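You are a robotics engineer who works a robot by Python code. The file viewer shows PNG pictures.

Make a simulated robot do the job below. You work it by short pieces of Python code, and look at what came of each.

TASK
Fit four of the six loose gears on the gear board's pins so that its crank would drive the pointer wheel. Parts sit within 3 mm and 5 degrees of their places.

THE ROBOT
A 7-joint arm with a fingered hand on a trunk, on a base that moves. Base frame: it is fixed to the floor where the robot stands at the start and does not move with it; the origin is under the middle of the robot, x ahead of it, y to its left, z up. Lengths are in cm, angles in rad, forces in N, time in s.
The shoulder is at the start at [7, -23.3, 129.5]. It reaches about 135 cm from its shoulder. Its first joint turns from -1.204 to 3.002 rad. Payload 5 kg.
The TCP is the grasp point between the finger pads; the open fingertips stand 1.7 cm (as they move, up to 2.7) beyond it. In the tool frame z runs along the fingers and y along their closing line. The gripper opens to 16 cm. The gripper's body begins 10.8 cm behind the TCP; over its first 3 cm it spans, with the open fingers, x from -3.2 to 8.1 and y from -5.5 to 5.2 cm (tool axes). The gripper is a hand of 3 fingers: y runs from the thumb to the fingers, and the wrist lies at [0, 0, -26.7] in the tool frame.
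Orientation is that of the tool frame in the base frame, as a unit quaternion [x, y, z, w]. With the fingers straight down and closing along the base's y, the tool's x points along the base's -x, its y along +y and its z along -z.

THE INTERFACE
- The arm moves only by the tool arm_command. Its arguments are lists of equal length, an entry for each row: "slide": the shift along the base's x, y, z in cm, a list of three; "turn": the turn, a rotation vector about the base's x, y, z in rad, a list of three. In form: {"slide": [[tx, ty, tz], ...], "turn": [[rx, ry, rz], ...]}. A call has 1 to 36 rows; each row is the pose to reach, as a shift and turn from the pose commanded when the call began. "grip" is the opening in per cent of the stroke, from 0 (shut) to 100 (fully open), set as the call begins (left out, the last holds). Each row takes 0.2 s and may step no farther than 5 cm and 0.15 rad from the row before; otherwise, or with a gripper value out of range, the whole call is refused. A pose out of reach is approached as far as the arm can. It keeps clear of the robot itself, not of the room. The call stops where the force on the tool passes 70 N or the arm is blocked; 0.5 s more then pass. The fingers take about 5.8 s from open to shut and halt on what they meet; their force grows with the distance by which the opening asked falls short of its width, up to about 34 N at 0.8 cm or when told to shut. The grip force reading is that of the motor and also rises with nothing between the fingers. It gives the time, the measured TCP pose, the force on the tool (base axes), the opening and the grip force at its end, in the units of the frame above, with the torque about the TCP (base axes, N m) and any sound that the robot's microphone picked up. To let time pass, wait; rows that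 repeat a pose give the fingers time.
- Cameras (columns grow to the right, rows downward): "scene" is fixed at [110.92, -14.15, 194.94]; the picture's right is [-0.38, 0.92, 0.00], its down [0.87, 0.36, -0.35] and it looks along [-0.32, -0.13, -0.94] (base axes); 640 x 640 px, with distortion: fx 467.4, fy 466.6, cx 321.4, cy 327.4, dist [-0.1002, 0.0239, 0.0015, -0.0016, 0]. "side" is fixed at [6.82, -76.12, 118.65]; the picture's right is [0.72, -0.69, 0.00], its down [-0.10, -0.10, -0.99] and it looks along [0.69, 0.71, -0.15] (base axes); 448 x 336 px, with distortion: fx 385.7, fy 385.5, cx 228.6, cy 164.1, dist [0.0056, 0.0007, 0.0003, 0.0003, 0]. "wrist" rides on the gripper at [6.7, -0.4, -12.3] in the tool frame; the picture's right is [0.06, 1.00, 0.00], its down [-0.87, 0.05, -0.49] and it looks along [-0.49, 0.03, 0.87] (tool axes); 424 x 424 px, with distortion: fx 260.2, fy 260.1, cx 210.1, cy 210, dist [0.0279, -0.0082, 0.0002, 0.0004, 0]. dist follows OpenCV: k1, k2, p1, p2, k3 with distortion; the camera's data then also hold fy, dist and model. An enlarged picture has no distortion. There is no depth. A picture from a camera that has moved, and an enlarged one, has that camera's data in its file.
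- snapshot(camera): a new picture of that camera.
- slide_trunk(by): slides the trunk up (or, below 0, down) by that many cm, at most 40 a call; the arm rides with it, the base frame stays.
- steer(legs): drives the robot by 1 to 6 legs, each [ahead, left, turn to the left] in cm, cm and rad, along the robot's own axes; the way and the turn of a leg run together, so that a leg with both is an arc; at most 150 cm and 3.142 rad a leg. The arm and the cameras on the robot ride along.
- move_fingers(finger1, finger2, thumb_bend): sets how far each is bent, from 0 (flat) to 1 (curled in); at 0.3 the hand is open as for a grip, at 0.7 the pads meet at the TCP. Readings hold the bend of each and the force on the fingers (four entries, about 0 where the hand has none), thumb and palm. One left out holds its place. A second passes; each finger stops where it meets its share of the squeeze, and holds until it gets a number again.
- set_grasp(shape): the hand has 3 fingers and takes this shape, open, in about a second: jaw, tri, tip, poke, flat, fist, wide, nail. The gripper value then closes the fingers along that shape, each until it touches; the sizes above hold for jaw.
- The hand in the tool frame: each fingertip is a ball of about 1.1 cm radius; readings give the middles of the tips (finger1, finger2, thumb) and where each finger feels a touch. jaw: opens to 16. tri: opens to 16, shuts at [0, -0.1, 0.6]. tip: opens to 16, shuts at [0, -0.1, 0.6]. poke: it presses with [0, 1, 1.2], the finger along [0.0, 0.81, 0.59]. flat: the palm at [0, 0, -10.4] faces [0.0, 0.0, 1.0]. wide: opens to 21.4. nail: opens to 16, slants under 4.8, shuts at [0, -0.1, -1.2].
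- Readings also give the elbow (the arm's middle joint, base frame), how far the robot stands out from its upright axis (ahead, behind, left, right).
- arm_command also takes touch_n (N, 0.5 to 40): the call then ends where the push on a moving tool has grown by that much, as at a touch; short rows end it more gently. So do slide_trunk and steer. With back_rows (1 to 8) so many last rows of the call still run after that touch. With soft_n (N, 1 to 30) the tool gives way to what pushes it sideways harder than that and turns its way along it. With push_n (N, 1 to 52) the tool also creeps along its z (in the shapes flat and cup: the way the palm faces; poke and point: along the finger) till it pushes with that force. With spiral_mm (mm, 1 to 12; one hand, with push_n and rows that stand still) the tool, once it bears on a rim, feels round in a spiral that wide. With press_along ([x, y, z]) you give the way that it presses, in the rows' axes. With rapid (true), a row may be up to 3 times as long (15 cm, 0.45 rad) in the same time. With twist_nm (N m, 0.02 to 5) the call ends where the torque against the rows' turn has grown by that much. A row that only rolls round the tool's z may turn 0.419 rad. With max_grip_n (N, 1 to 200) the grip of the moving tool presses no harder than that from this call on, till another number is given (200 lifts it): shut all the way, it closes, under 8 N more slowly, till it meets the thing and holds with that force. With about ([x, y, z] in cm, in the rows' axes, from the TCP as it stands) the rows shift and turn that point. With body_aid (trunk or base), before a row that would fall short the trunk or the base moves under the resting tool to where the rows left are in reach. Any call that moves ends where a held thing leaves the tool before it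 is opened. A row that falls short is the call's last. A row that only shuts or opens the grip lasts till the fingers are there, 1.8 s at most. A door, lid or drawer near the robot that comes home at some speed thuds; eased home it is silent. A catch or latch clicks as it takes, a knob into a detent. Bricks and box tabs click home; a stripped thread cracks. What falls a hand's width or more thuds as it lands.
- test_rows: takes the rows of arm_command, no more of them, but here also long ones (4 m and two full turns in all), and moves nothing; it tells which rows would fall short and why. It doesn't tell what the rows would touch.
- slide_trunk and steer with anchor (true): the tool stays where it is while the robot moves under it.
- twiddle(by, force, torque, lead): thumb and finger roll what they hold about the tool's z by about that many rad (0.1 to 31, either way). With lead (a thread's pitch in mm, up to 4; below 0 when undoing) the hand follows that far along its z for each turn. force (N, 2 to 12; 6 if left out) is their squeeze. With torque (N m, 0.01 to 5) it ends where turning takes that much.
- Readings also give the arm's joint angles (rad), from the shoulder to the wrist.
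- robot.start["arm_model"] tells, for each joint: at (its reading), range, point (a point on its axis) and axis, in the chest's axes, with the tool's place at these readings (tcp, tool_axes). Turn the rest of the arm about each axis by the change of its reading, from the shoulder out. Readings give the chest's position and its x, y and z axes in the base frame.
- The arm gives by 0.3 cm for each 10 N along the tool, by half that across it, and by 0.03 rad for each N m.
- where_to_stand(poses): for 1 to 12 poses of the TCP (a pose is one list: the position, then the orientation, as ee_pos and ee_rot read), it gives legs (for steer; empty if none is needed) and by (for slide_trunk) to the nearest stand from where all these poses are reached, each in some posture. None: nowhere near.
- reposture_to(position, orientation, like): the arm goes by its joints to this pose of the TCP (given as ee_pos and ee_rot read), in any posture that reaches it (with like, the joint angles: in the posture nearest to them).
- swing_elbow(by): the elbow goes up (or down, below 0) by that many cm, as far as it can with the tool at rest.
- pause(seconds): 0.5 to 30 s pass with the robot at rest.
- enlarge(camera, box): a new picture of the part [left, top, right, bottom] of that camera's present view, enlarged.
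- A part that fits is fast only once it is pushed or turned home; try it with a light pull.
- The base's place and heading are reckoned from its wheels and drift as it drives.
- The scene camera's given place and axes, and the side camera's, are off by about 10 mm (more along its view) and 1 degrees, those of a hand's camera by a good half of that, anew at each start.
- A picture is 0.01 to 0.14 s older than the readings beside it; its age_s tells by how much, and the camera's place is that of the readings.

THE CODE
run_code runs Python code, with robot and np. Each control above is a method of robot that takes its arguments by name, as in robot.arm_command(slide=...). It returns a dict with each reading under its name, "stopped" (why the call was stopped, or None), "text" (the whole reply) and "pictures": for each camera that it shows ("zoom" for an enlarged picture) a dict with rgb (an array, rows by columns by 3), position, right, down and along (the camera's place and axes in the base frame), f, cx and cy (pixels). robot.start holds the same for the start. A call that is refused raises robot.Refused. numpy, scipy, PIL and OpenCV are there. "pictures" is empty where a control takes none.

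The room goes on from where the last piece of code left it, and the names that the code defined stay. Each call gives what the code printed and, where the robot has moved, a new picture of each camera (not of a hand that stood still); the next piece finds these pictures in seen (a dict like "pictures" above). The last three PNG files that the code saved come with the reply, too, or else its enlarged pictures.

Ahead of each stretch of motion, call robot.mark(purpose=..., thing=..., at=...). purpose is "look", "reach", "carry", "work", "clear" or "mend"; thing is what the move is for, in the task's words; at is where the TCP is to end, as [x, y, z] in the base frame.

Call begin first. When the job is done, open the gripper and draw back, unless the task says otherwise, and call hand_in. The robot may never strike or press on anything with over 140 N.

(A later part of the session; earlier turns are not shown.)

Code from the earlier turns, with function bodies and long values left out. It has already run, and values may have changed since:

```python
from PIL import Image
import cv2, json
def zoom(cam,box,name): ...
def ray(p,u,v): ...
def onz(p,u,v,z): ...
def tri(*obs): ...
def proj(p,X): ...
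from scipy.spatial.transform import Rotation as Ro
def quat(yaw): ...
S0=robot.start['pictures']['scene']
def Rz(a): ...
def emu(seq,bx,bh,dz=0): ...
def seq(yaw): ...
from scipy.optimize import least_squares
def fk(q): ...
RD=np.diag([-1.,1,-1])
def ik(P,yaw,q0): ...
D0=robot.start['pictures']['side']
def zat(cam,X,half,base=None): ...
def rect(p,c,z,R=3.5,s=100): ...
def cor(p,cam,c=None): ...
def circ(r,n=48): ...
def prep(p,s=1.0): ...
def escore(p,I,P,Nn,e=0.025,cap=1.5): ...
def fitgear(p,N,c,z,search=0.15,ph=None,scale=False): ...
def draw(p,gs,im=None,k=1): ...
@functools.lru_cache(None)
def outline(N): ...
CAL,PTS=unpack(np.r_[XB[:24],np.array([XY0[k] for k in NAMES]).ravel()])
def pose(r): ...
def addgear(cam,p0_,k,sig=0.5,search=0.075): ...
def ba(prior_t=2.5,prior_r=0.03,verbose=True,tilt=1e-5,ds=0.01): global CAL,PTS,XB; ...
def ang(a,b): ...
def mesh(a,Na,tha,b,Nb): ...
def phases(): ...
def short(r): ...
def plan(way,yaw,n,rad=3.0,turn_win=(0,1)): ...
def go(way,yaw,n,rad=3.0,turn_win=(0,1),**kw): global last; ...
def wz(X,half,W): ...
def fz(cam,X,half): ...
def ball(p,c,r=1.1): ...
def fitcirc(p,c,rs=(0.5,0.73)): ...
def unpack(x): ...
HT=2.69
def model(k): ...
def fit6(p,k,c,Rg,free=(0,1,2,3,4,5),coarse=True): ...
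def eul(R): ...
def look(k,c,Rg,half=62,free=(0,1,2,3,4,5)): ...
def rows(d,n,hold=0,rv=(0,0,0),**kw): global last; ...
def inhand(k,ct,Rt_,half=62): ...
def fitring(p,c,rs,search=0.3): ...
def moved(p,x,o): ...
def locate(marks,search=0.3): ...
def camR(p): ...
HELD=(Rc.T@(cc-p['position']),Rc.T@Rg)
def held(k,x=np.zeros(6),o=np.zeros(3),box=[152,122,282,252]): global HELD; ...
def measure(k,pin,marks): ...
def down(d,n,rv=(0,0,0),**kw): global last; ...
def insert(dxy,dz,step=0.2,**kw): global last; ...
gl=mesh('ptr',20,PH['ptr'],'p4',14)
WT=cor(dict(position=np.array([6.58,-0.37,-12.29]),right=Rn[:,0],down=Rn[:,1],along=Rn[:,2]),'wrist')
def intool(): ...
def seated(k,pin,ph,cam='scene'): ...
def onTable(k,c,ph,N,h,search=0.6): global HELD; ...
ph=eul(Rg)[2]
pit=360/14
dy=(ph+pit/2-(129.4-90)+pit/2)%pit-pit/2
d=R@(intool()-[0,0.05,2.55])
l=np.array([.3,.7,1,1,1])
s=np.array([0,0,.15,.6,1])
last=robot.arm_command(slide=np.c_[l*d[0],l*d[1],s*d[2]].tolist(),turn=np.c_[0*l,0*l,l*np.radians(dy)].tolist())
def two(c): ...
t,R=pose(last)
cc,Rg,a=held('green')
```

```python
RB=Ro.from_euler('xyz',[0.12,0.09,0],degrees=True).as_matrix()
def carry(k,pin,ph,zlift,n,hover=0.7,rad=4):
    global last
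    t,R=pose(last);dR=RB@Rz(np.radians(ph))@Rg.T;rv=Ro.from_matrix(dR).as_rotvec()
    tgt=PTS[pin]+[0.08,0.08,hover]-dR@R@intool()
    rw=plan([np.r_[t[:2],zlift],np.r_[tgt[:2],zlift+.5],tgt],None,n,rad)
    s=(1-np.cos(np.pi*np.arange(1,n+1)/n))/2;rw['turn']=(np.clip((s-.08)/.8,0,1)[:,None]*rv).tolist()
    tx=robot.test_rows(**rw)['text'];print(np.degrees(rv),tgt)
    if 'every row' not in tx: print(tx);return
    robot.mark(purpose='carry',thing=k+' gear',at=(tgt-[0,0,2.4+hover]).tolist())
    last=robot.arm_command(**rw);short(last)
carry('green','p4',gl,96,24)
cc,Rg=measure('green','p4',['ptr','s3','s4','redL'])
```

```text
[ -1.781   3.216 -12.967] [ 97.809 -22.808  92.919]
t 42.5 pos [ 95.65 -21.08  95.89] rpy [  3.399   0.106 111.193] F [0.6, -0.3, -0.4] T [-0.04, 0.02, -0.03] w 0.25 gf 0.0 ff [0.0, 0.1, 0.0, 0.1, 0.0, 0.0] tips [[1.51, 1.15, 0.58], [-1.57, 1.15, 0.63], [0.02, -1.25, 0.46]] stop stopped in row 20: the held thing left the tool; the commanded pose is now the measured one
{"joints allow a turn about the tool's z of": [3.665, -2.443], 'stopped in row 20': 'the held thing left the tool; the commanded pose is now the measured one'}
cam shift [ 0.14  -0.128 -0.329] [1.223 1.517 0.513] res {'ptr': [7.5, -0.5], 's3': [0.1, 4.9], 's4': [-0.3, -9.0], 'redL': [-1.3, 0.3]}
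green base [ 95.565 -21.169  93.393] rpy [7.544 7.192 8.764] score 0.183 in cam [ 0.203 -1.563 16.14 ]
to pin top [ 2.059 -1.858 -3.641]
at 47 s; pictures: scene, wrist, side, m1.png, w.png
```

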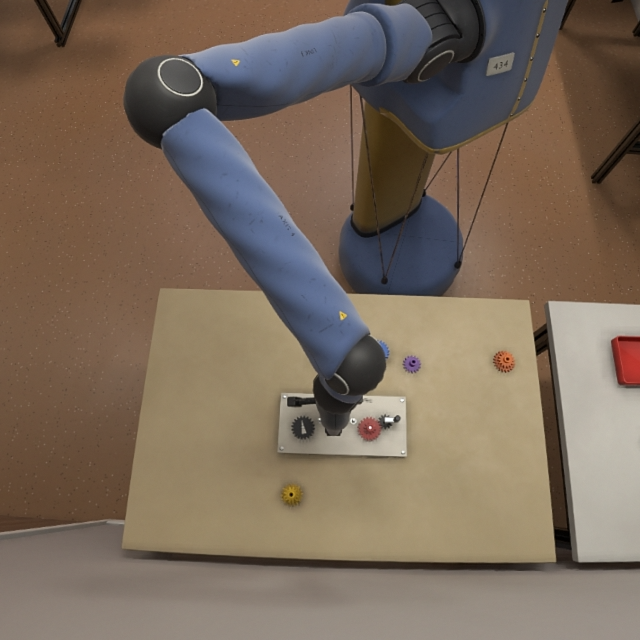

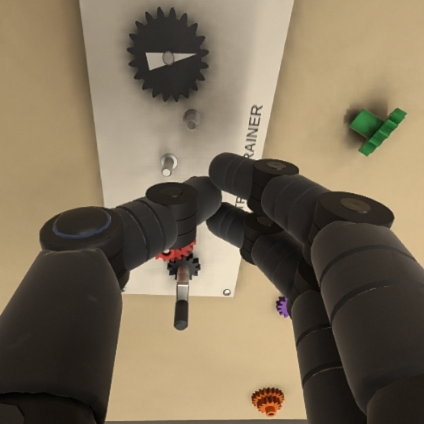

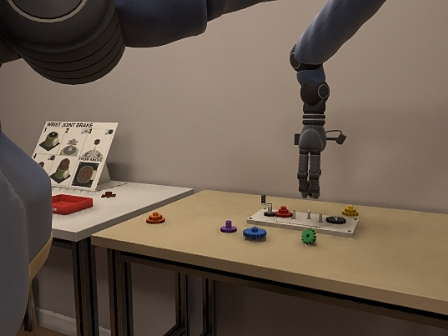

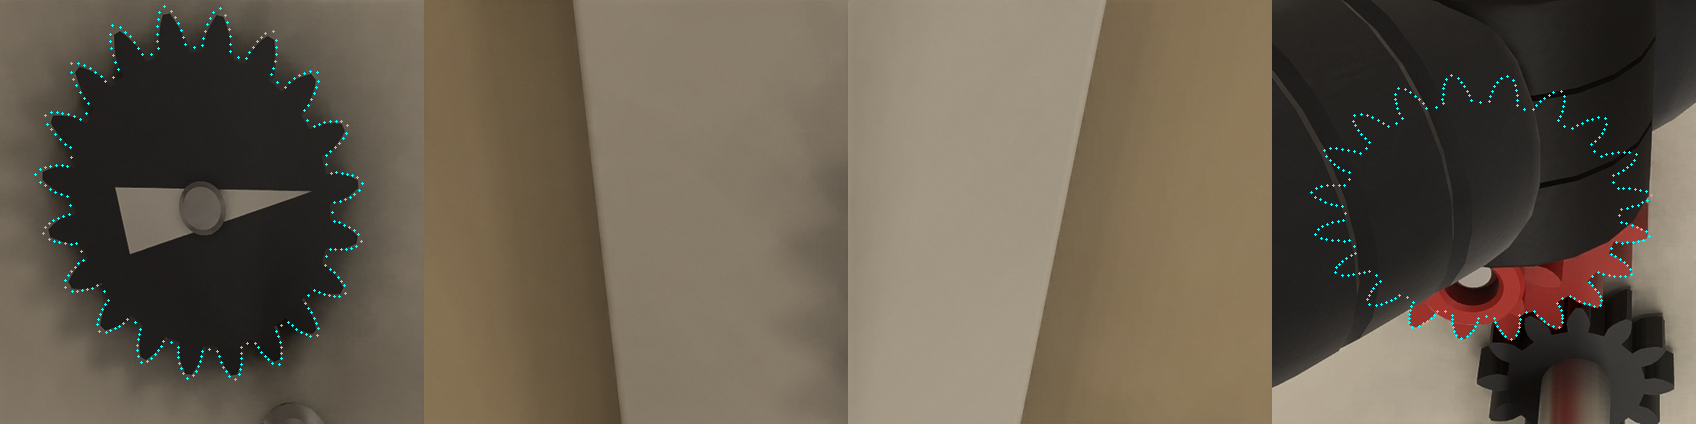

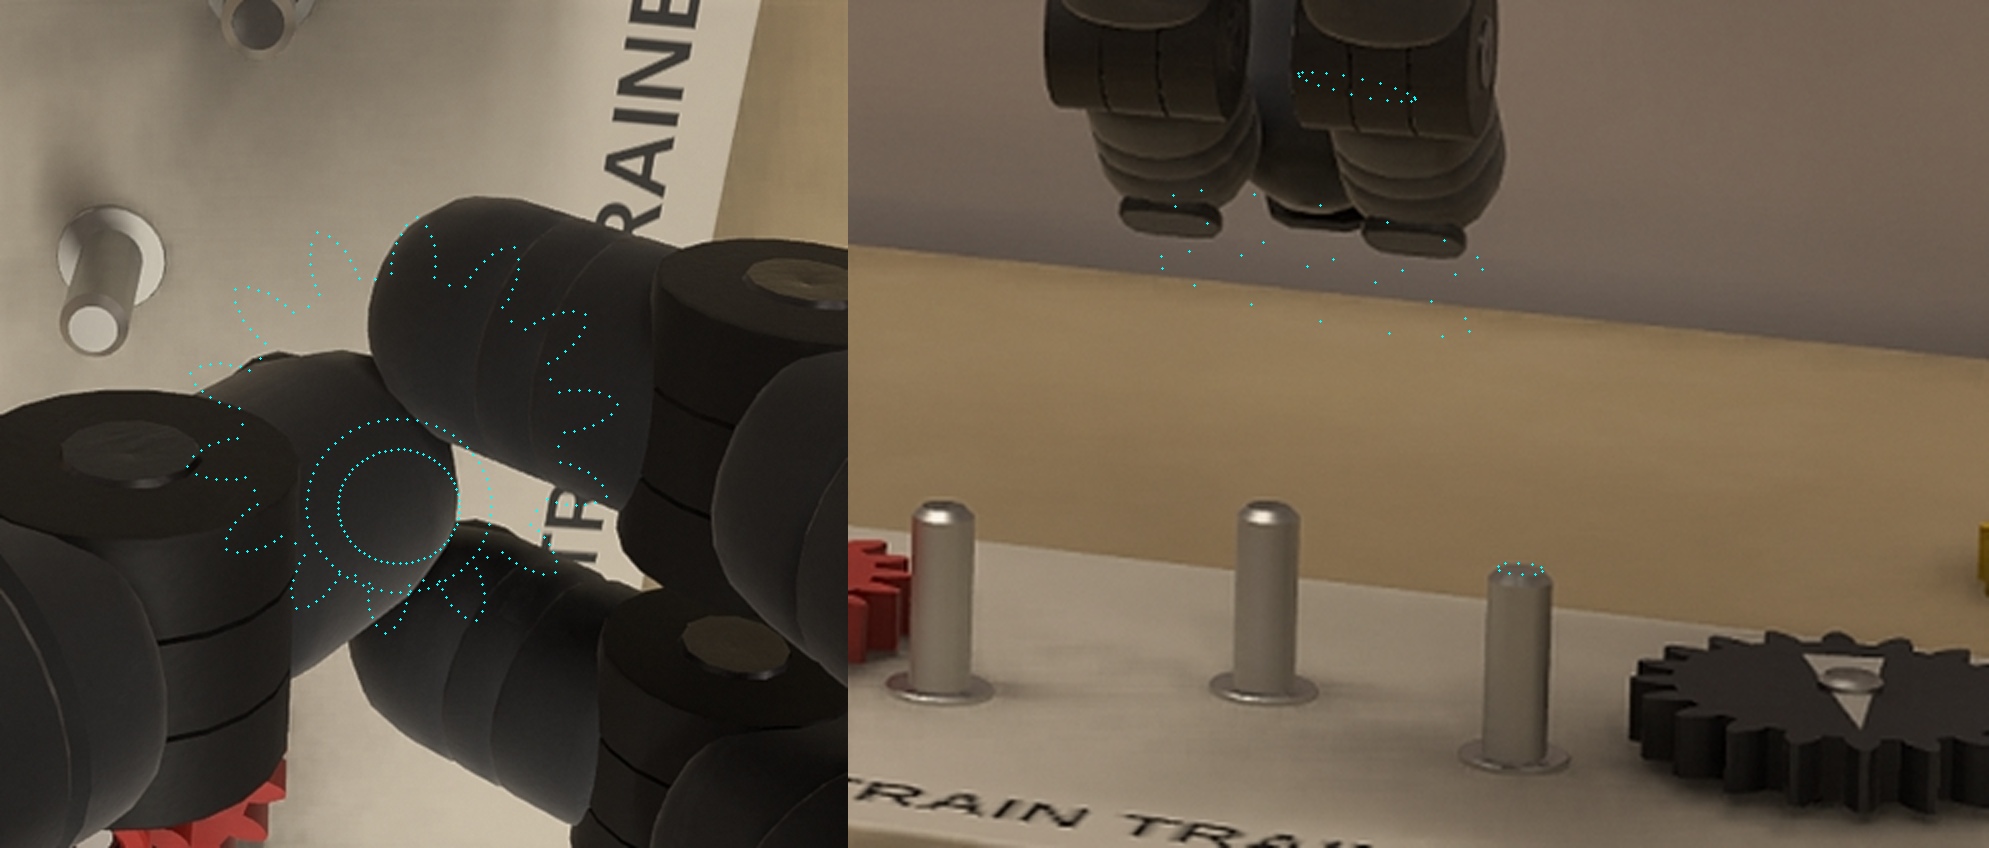

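```python
W=seen['wrist']
X,e=tri((cor(W,'wrist'),381,131),(cor(D0,'side'),308,236));print(X,e)
gw=robot.enlarge(camera='wrist',box=[338,92,414,168])['pictures']['zoom'];gs=fz('side',X,20)
Image.fromarray(np.hstack([cv2.resize(gw['rgb'],None,fx=2,fy=2,interpolation=cv2.INTER_CUBIC),cv2.resize(gs['rgb'][60:272,118:330],None,fx=4,fy=4,interpolation=cv2.INTER_CUBIC)])).save('m1.png')
zoom('scene',[270,320,430,480],'m2');
```

```text
[ 83.59  -28.194  87.804] [0.19, 0.19]
m2 (640, 640, 3) {'position': array([110.92, -14.15, 194.94]), 'right': array([-0.383,  0.924,  0.   ]), 'down': array([ 0.865,  0.358, -0.35 ]), 'along': array([-0.324, -0.134, -0.937]), 'f': 1838.6, 'cx': 204.5, 'cy': 29.3, 'age_s': 0.046}
at 51 s; pictures: m1.png, m2.png
```

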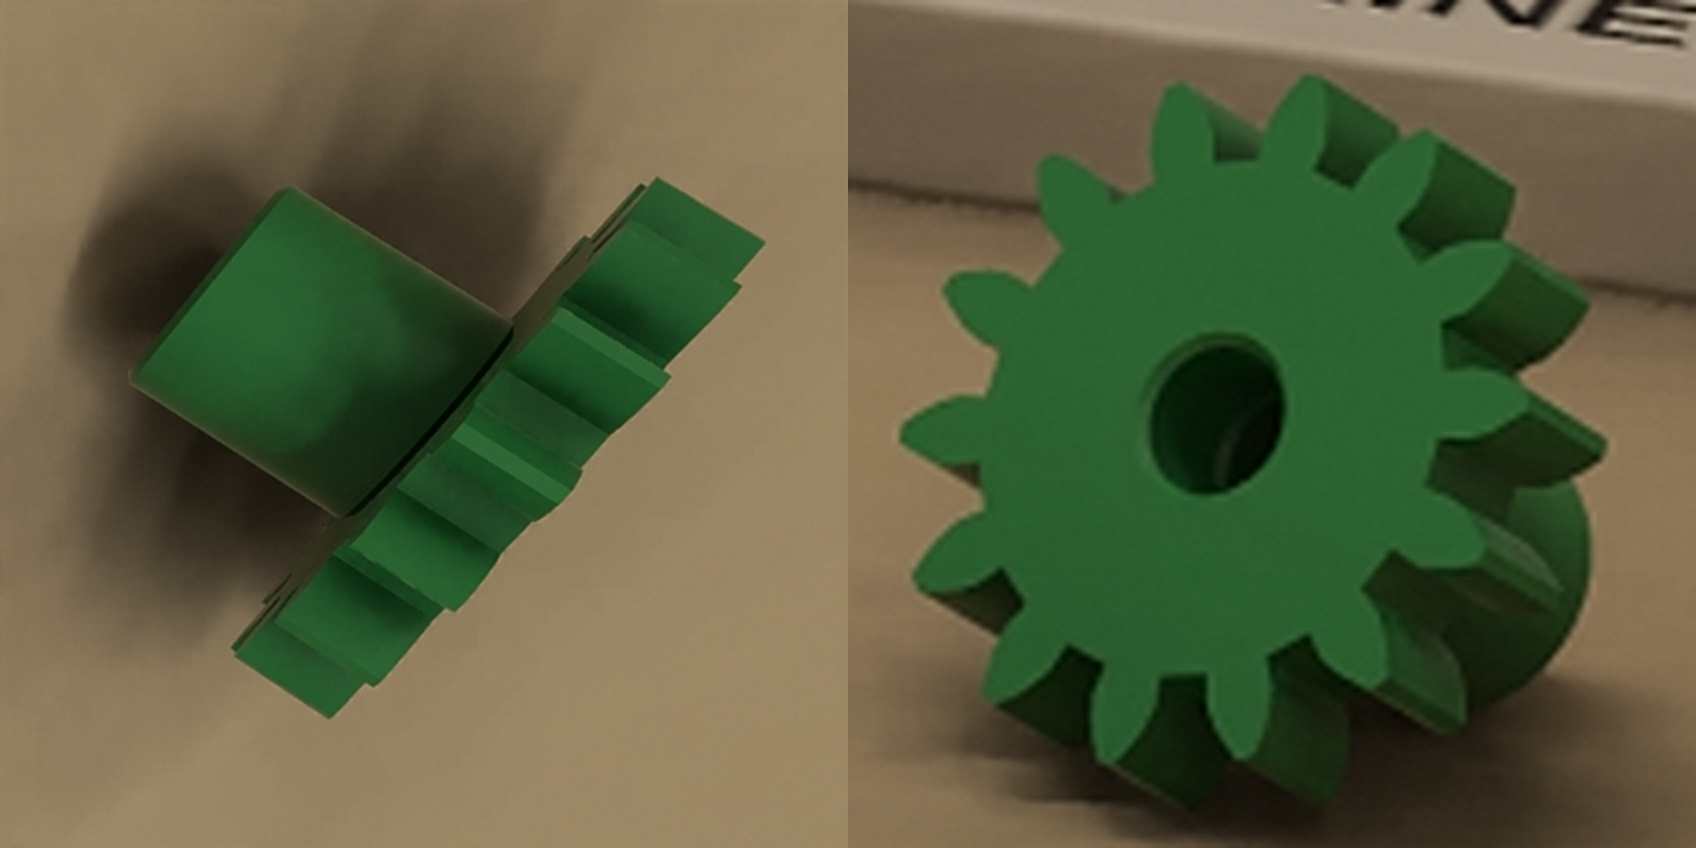

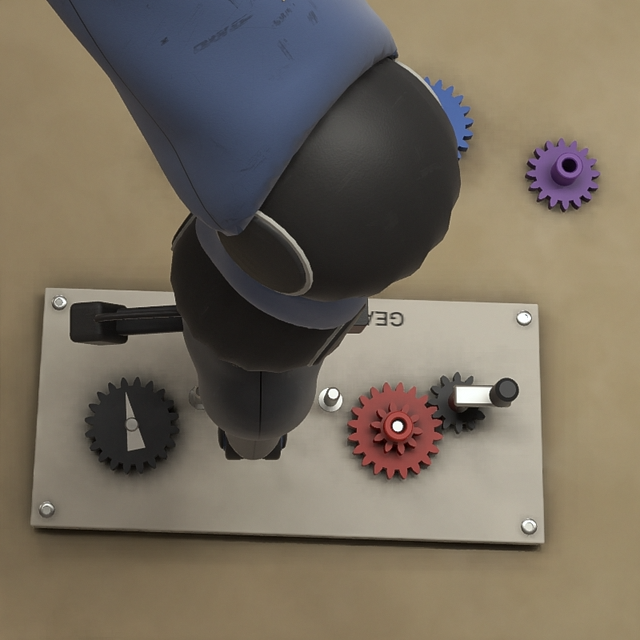

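```python
tp=np.array([(1311,74),(1428,135),(1508,249),(1528,401),(1481,556),(1378,686),(1242,757),(1108,762),(990,699),(915,582),(900,436),(946,286),(1048,158),(1177,84)])/4+[118,60]-.4
ps=cor(gs,'side');pw=cor(gw,'wrist');zt=PTS['blue'][2]-HT-0.03
def gp(x): return x[:3],Rz(x[3])@Ro.from_rotvec([0,x[4],0]).as_matrix()@Rz(x[5])
def f(x):
    c,R=gp(x);a=np.arange(14)*2*np.pi/14
    r=(proj(ps,np.c_[1.97*np.cos(a),1.97*np.sin(a),0*a]@R.T+c)-tp).ravel()
    return np.r_[r,(proj(pw,c+R@[0,0,HT])[0]-[102.5,141.5])/6,(proj(pw,c)[0]-[270,240])/6,((proj(pw,c+R@[0,0,HT])-proj(pw,c))[0]-[-167.5,-98.5])/3]
s=min((least_squares(f,np.r_[X,0,2.1,a]) for a in [0,1.5,3,4.5]),key=lambda s:s.cost)
gc,gR=gp(s.x);print(s.cost,gc,np.degrees(s.x[3:]),s.fun[-6:],zt)
a=np.arange(14)*2*np.pi/14;E=np.c_[1.97*np.cos(a),1.97*np.sin(a),0*a+.8]@gR.T+gc
i=np.argsort(E[:,2]);piv=E[i[:2]].mean(0);top=E[i[-2:]].mean(0);print('pivot',E[i[:2]],'top',top,'hub',gc+gR@[0,0,HT])
M=np.vstack([outline(14)[0],model('green')[0]])@gR.T+gc
Image.fromarray(np.hstack([draw(pw,[M],k=2)[:666],draw(ps,[M],k=2)])).save('m1.png')
print(PTS['s1'],PTS['s4'])
```

```text
3022.984212069609 [ 86.462 -31.313  87.956] [ -5.242 123.67  175.656] [ -5.994 -53.691  -3.529 -53.419  -4.93   -0.543] 85.93989277698105
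pivot [[ 86.027 -31.423  85.878]
 [ 86.178 -30.566  85.986]] top [ 88.148 -31.754  89.093] hub [ 88.692 -31.518  86.465]
[86.66  -6.983 87.499] [ 95.435 -32.727  87.432]
at 51 s; pictures: m1.png
```

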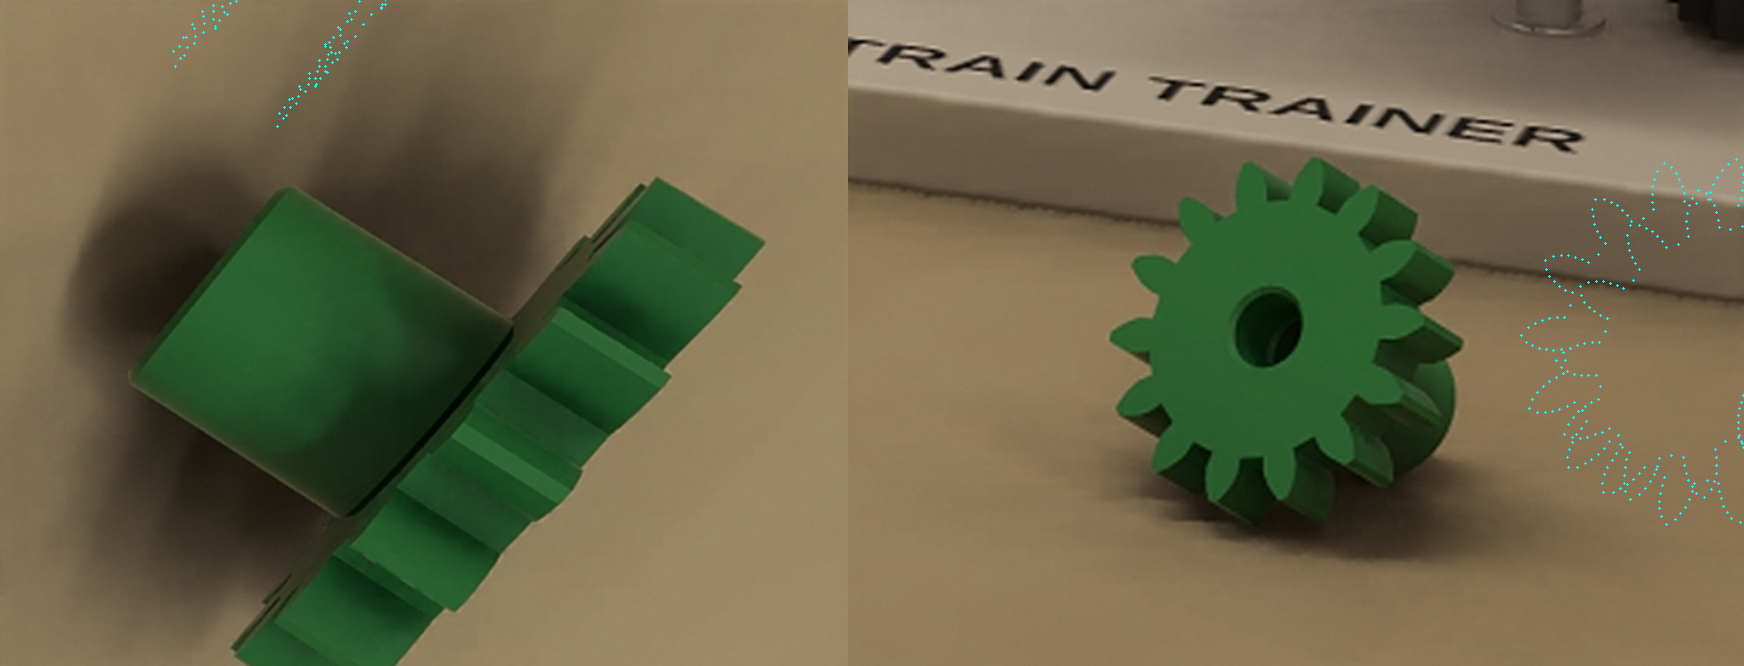

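```python
tp=tp-[212,0]
s=min((least_squares(f,np.r_[X,0,2.1,a]) for a in [0,1.5,3,4.5]),key=lambda s:s.cost)
gc,gR=gp(s.x);print(s.cost,gc,np.degrees(s.x[3:]),s.fun[-6:],zt);gaz=np.degrees(s.x[3])
a=np.arange(14)*2*np.pi/14;E=np.c_[1.97*np.cos(a),1.97*np.sin(a),0*a+.8]@gR.T+gc
i=np.argsort(E[:,2]);piv=E[i[:2]].mean(0);top=E[i[-2:]].mean(0);print('pivot',E[i[:2]],'top',top,'hub',gc+gR@[0,0,HT])
M=np.vstack([outline(14)[0],model('green')[0]])@gR.T+gc
Image.fromarray(np.hstack([draw(pw,[M],k=2)[:666],draw(ps,[M],k=2)])).save('m1.png')
```

```text
9.975324713419829 [ 83.149 -28.124  88.019] [ -6.375 121.333 175.058] [ 0.468  1.16  -0.453  2.021  1.842 -1.723] 85.93989277698105
pivot [[ 82.795 -28.255  85.927]
 [ 82.954 -27.399  86.03 ]] top [ 84.782 -28.572  89.228] hub [ 85.432 -28.379  86.621]
at 51 s; pictures: m1.png
```

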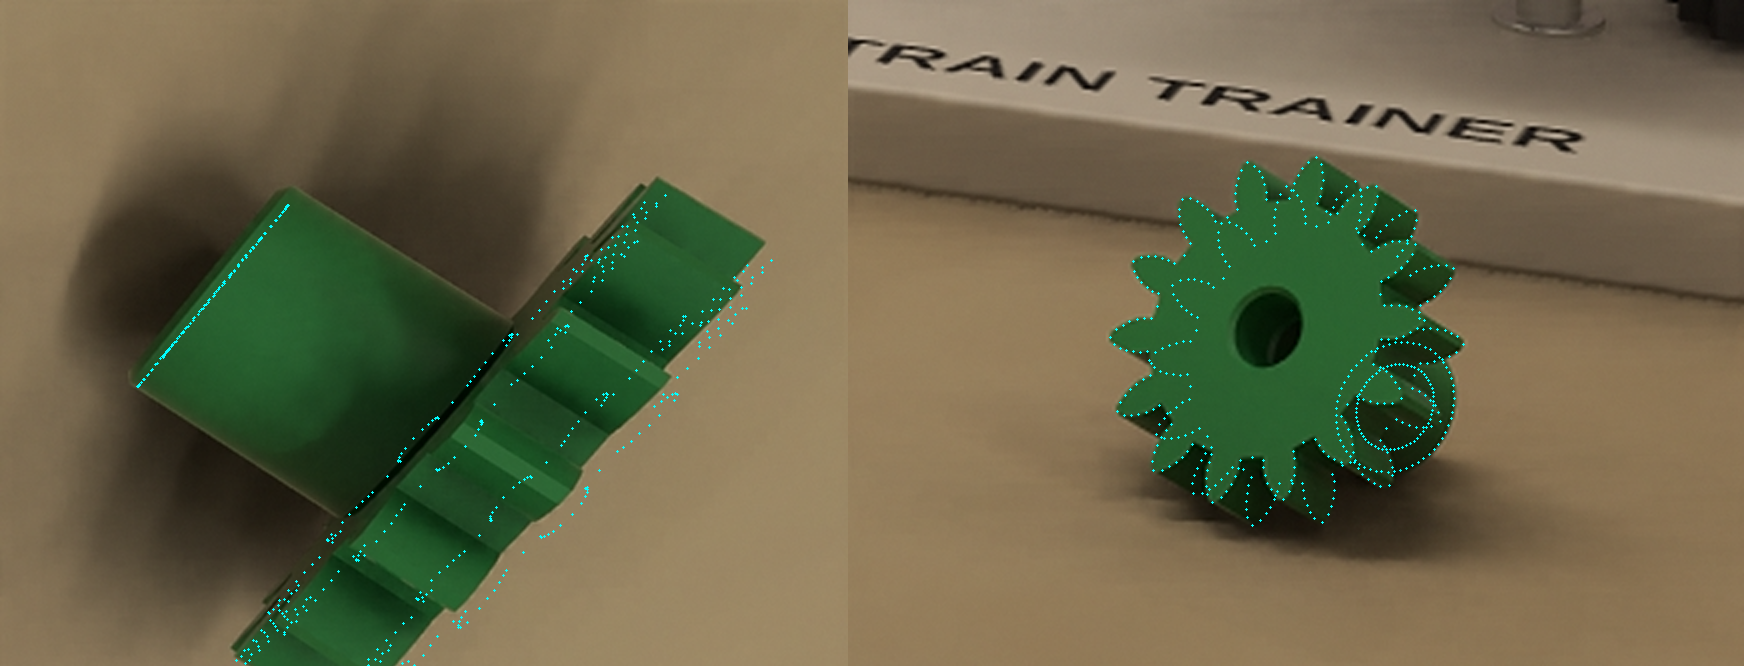

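```python
sd=Rz(np.radians(gaz+180))@[1,0,0];lat=np.cross([0,0,1],sd)
pv=piv+lat*((top-piv)@lat)*0.6;pv[2]=85.94
def tcp_for(s,h): return pv+sd*(s+9.17)+[0,0,h+0.48]
tgt=tcp_for(-3.8,3.3)
robot.mark(purpose='mend',thing='green gear',at=tgt.tolist())
last=robot.set_grasp(shape='tri');short(last)
go([np.r_[tgt[:2],95.5],tgt],gaz+90,16,rad=5,turn_win=(0,0.8))
a=fz('side',gc+[0,0,1],26);W=robot.snapshot(camera='wrist')['pictures']['wrist'];b=wz(gc,60,W);c=fz('scene',gc,24)
t,R=pose(last);th=t+R@[0,-9.17,.48];print('thumb s,lat,h',(th-pv)@sd,(th-pv)@lat,th[2]-pv[2])
Image.fromarray(np.hstack([draw(cor(p,cam),[M[::3],ball(cor(p,cam),th,1.15)],k=k)[:636] for p,cam,k in [(a,'side',2),(b,'wrist',1.5),(c,'scene',1)]])).save('m1.png')
```

```text
t 52.1 pos [ 95.61 -21.1   96.08] rpy [  3.364   0.36  111.2  ] F [-0.7, 0.6, 0.4] T [0.0, -0.02, 0.01] w 15.97 gf 0.0 ff [0.0, 0.0, 0.0, 0.0, 0.1, 0.0] tips [[1.55, 8.67, 0.76], [-1.41, 8.2, 0.99], [0.04, -8.63, 0.7]] stop None
t 55.7 pos [ 77.59 -27.5   89.65] rpy [ 0.     0.    83.838] F [-0.1, -0.2, -0.5] T [0.02, -0.01, -0.03] w 15.96 gf 0.0 ff [0.0, 0.0, 0.0, 0.0, 0.0, 0.0] tips [[1.44, 9.05, 0.58], [-1.5, 8.99, 0.63], [-0.01, -9.19, 0.49]] stop None
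{"joints allow a turn about the tool's z of": [2.967, -2.967]}
[0.274, 1.951, -0.712, 2.251, -1.026, 0.033, -0.024]
thumb s,lat,h -3.882190455211606 -0.08974867136015657 3.230000000000004
at 56 s; pictures: scene, wrist, side
```

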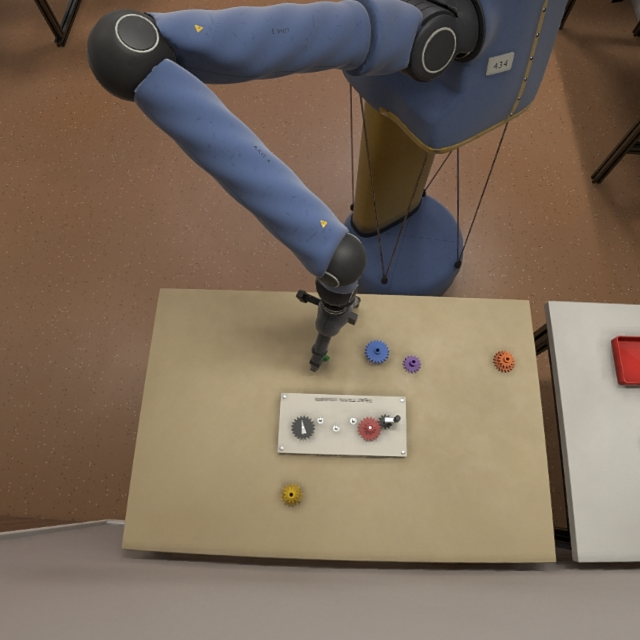

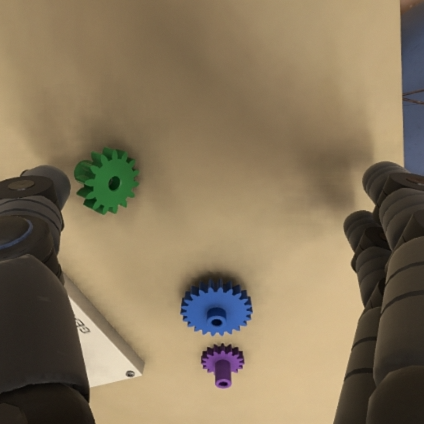

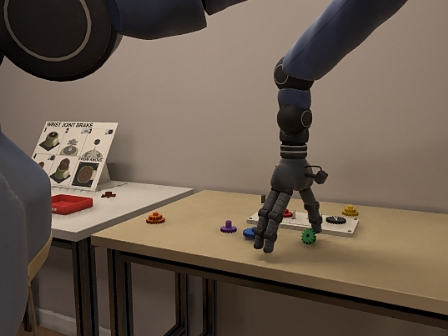

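```python
Image.fromarray(np.hstack([draw(cor(p,cam),[M[::3],ball(cor(p,cam),th,1.15)],k=k)[:636] for p,cam,k in [(a,'side',2),(b,'wrist',1.5)]])).save('m2.png')
```

```text
at 56 s; pictures: m2.png
```

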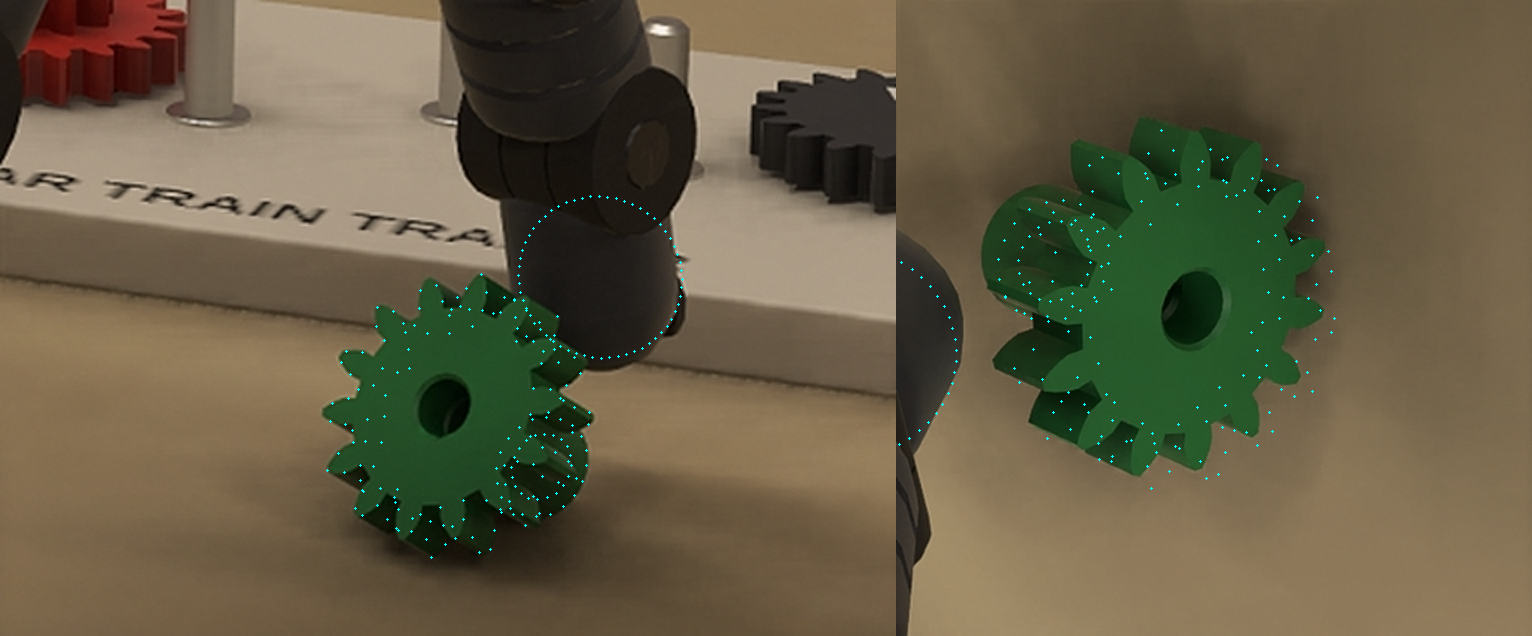

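```python
s0,h0=-3.8,3.08
path=np.array([(-3.45,3.2),(-3.05,3.3),(-2.65,3.42),(-2.25,3.6),(-1.85,3.75),(-1.4,3.88),(-0.95,3.98),(-0.5,4.08),(-0.05,4.18),(0.4,4.25),(0.85,4.3),(1.3,4.3),(1.65,4.35),(1.95,4.5),(2.15,4.8),(2.2,5.3),(2.2,5.9)])
l=np.r_[0.5,np.ones(len(path)-1)]*0.22
sl=np.array([sd*(s-s0)+[0,0,h-h0]+lat*q for (s,h),q in zip(path,l)])
robot.mark(purpose='mend',thing='green gear',at=(t+sl[-1]).tolist())
last=robot.arm_command(slide=sl.tolist(),turn=(0*sl).tolist(),touch_n=6);short(last)
a=fz('side',gc+sd*2,26);Image.fromarray(cv2.resize(a['rgb'],None,fx=2,fy=2)).save('n1.png')
```

```text
t 59.5 pos [ 71.57 -27.1   92.6 ] rpy [-0.077 -0.085 83.838] F [0.3, -0.5, 0.4] T [0.0, -0.01, 0.0] w 15.96 gf 0.0 ff [0.0, 0.0, 0.1, 0.0, 0.0, 0.0] tips [[1.44, 9.05, 0.58], [-1.5, 8.99, 0.63], [-0.01, -9.19, 0.49]] stop None
{"joints allow a turn about the tool's z of": [2.793, -2.967]}
at 60 s; pictures: scene, wrist, side, n1.png
```

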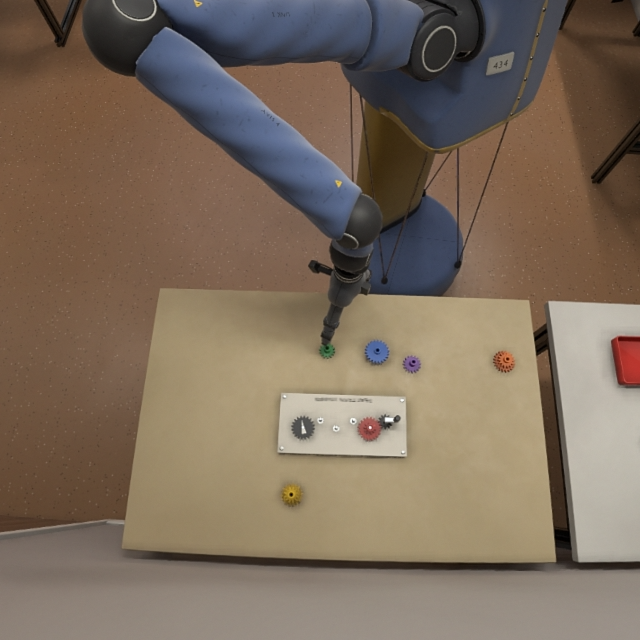

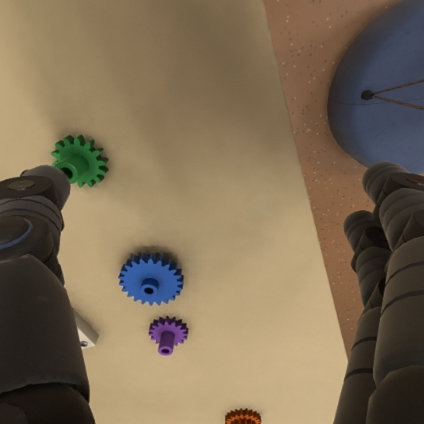

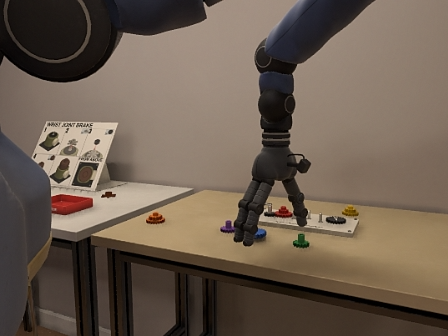

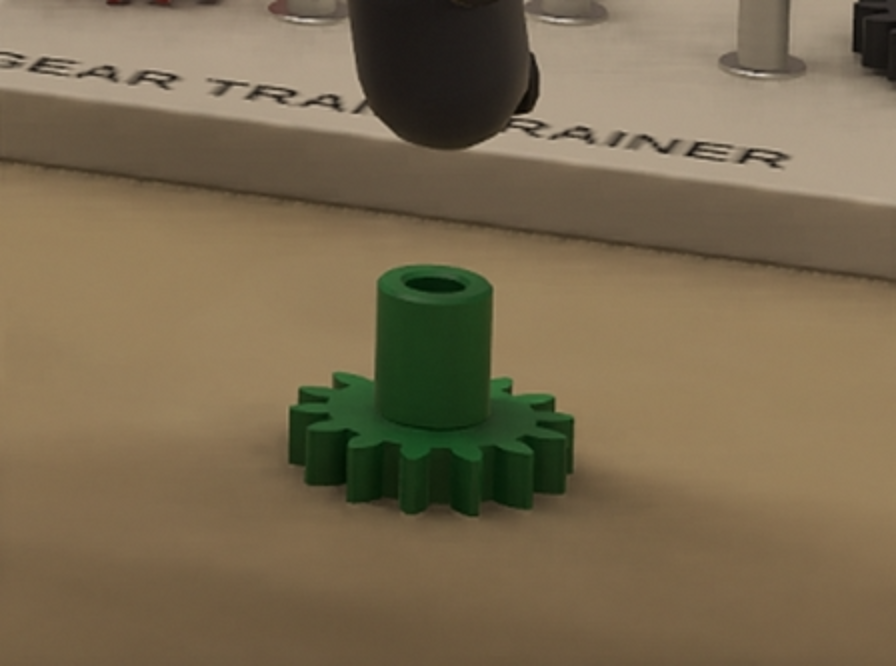

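```python
p=cor(fz('scene',pv+sd*2.7,20),'scene');c0=onz(cor(S0,'scene'),327.5,352,86.74)
g=fitgear(p,14,c0,86.74,0.45);print(g);Image.fromarray(draw(p,[g])).save('n2.png')
gb=g['c']-[0,0,.8];gph=g['ph']
assert g['sc']>0.6
dl=(gl-gph)%pit
yaw=110-dl;print(yaw,dl)
up=np.array([-0.066,0.08,-1]);up/=np.linalg.norm(up)
R0=Rz(np.radians(yaw))@RD;u0=R0@up;ax=np.cross(u0,[0,0,1]);Rh=Ro.from_rotvec(ax/np.linalg.norm(ax)*np.arccos(u0[2])).as_matrix()@R0
want=np.array([-0.15,0.58,0.52])-2.33*up;print(want)
tgt=gb-Rh@want+[0.08,-0.03,0.1]
t,R=pose(last);n=24
rw=plan([np.r_[tgt[:2],93.0],tgt],None,n,3);s=(1-np.cos(np.pi*np.arange(1,n+1)/n))/2
rw['turn']=(np.clip(s/.7,0,1)[:,None]*Ro.from_matrix(Rh@R.T).as_rotvec()).tolist()
print(robot.test_rows(**rw)['text'])
robot.mark(purpose='mend',thing='green gear',at=tgt.tolist())
last=robot.arm_command(**rw,grip=22);short(last)
cc,Rg=onTable('green',gb,gph,14,.8,0.45)
```

```text
{'c': array([ 81.318, -27.509,  86.74 ]), 'ph': 25.441195104176106, 'N': 14, 'sc': 0.78, 's': 1}
100.96235376216762 9.03764623783238
[0.003 0.395 2.838]
every row is in reach
fingertips at the last pose, as now bent (base frame): [[73.3, -30.7, 88.8], [72.8, -27.8, 89.0], [90.9, -25.8, 87.5]]
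t 64.6 pos [ 81.9  -27.66  88.83] rpy [  4.538  -3.835 100.413] F [1.3, 0.0, 0.4] T [0.02, -0.01, -0.03] w 3.43 gf 0.1 ff [0.1, 0.1, 0.1, 0.1, 0.0, 0.1] tips [[1.43, 2.8, 0.57], [-1.48, 2.77, 0.56], [0.01, -2.99, 0.53]] stop None
{"joints allow a turn about the tool's z of": [3.491, -2.618]}
green [ 81.491 -27.647  85.991] [ 0.012  0.151 25.465] 0.769 in tool [0.155 0.194 2.798] cam [ 0.429 -1.918 16.453]
at 65 s; pictures: scene, wrist, side, n2.png, w.png
```

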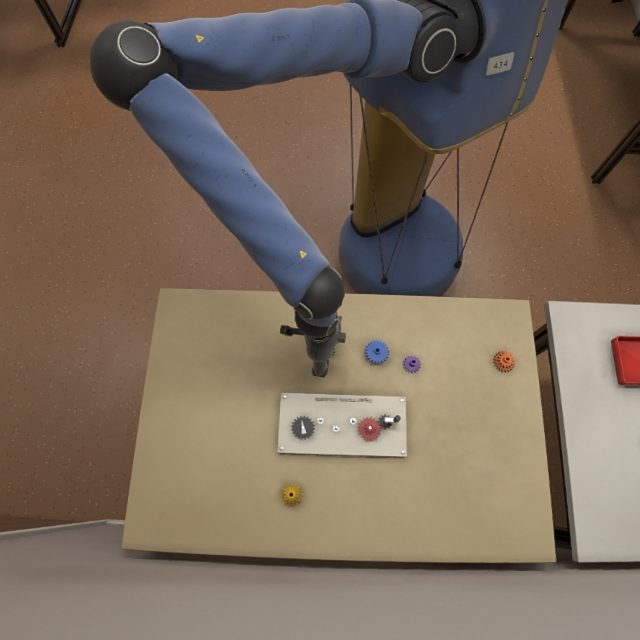

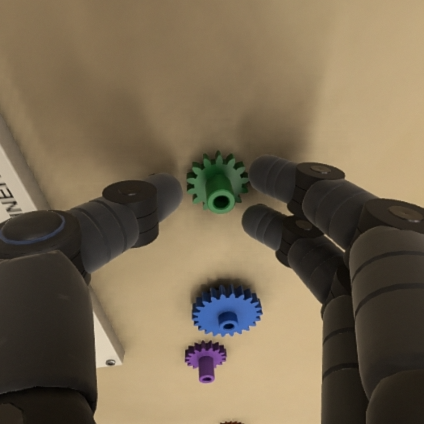

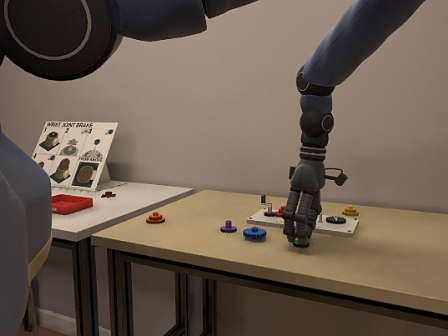

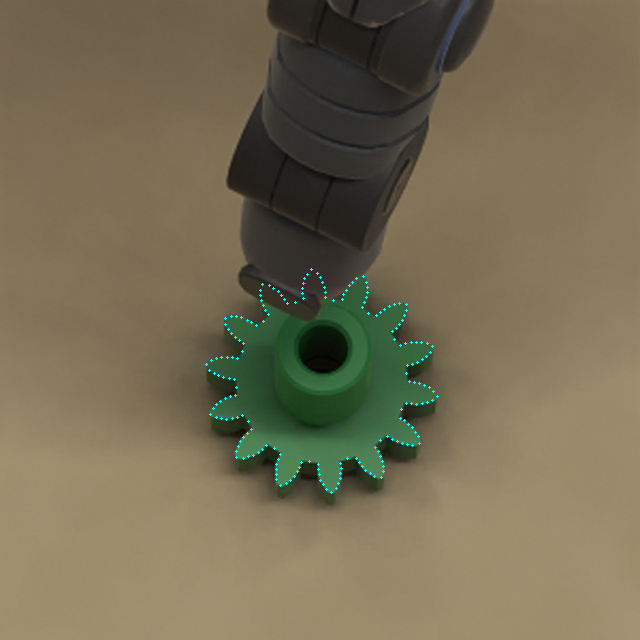

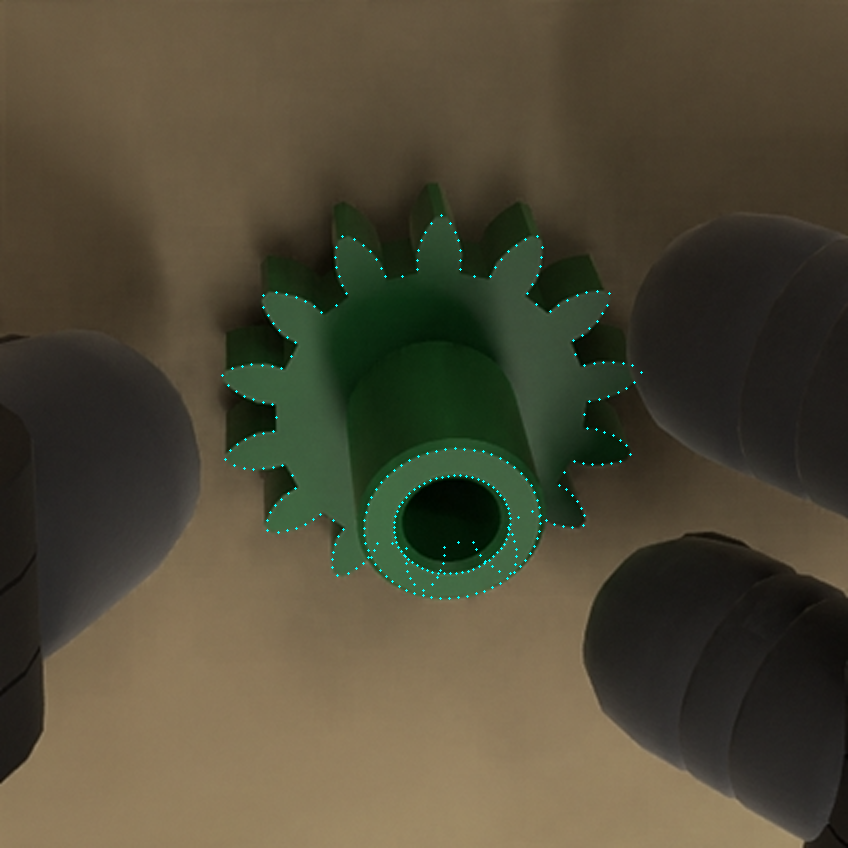

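```python
t,R=pose(last);d=R@(intool()-want-[0.02,0,0])
robot.mark(purpose='mend',thing='green gear',at=(t+d).tolist())
rows(d,1,9,grip=0,max_grip_n=12)
HELD=(HELD[0]+camR(WT).T@(want-[0,0,.1]-intool()),HELD[1])
cc,Rg,a=held('green');print(intool());Image.fromarray(a).save('w.png');two(cc)
```

```text
t 66.7 pos [ 82.21 -27.63  88.78] rpy [  4.538  -3.835 100.413] F [0.8, -0.5, 0.2] T [-0.02, 0.0, -0.01] w 0.27 gf 11.7 ff [5.8, 7.2, 0.1, 0.0, 9.7, 0.0] tips [[1.44, 1.06, 0.6], [-1.47, 1.41, 0.61], [-0.06, -1.02, 0.38]] stop None
{'mean force': [0.06, -0.2, 0.2], 'touch': [[0.84, 0.84, 0.59], [-0.82, 0.99, 0.56], [0.13, -0.28, 0.68]], "joints allow a turn about the tool's z of": [3.491, -2.618]}
green base [ 81.712 -27.346  85.984] rpy [ 4.172 -6.479 26.979] score 0.385 in cam [ 0.478 -1.6   16.605]
[-0.192  0.263  2.772]
at 67 s; pictures: scene, wrist, side, w.png, m1.png
```

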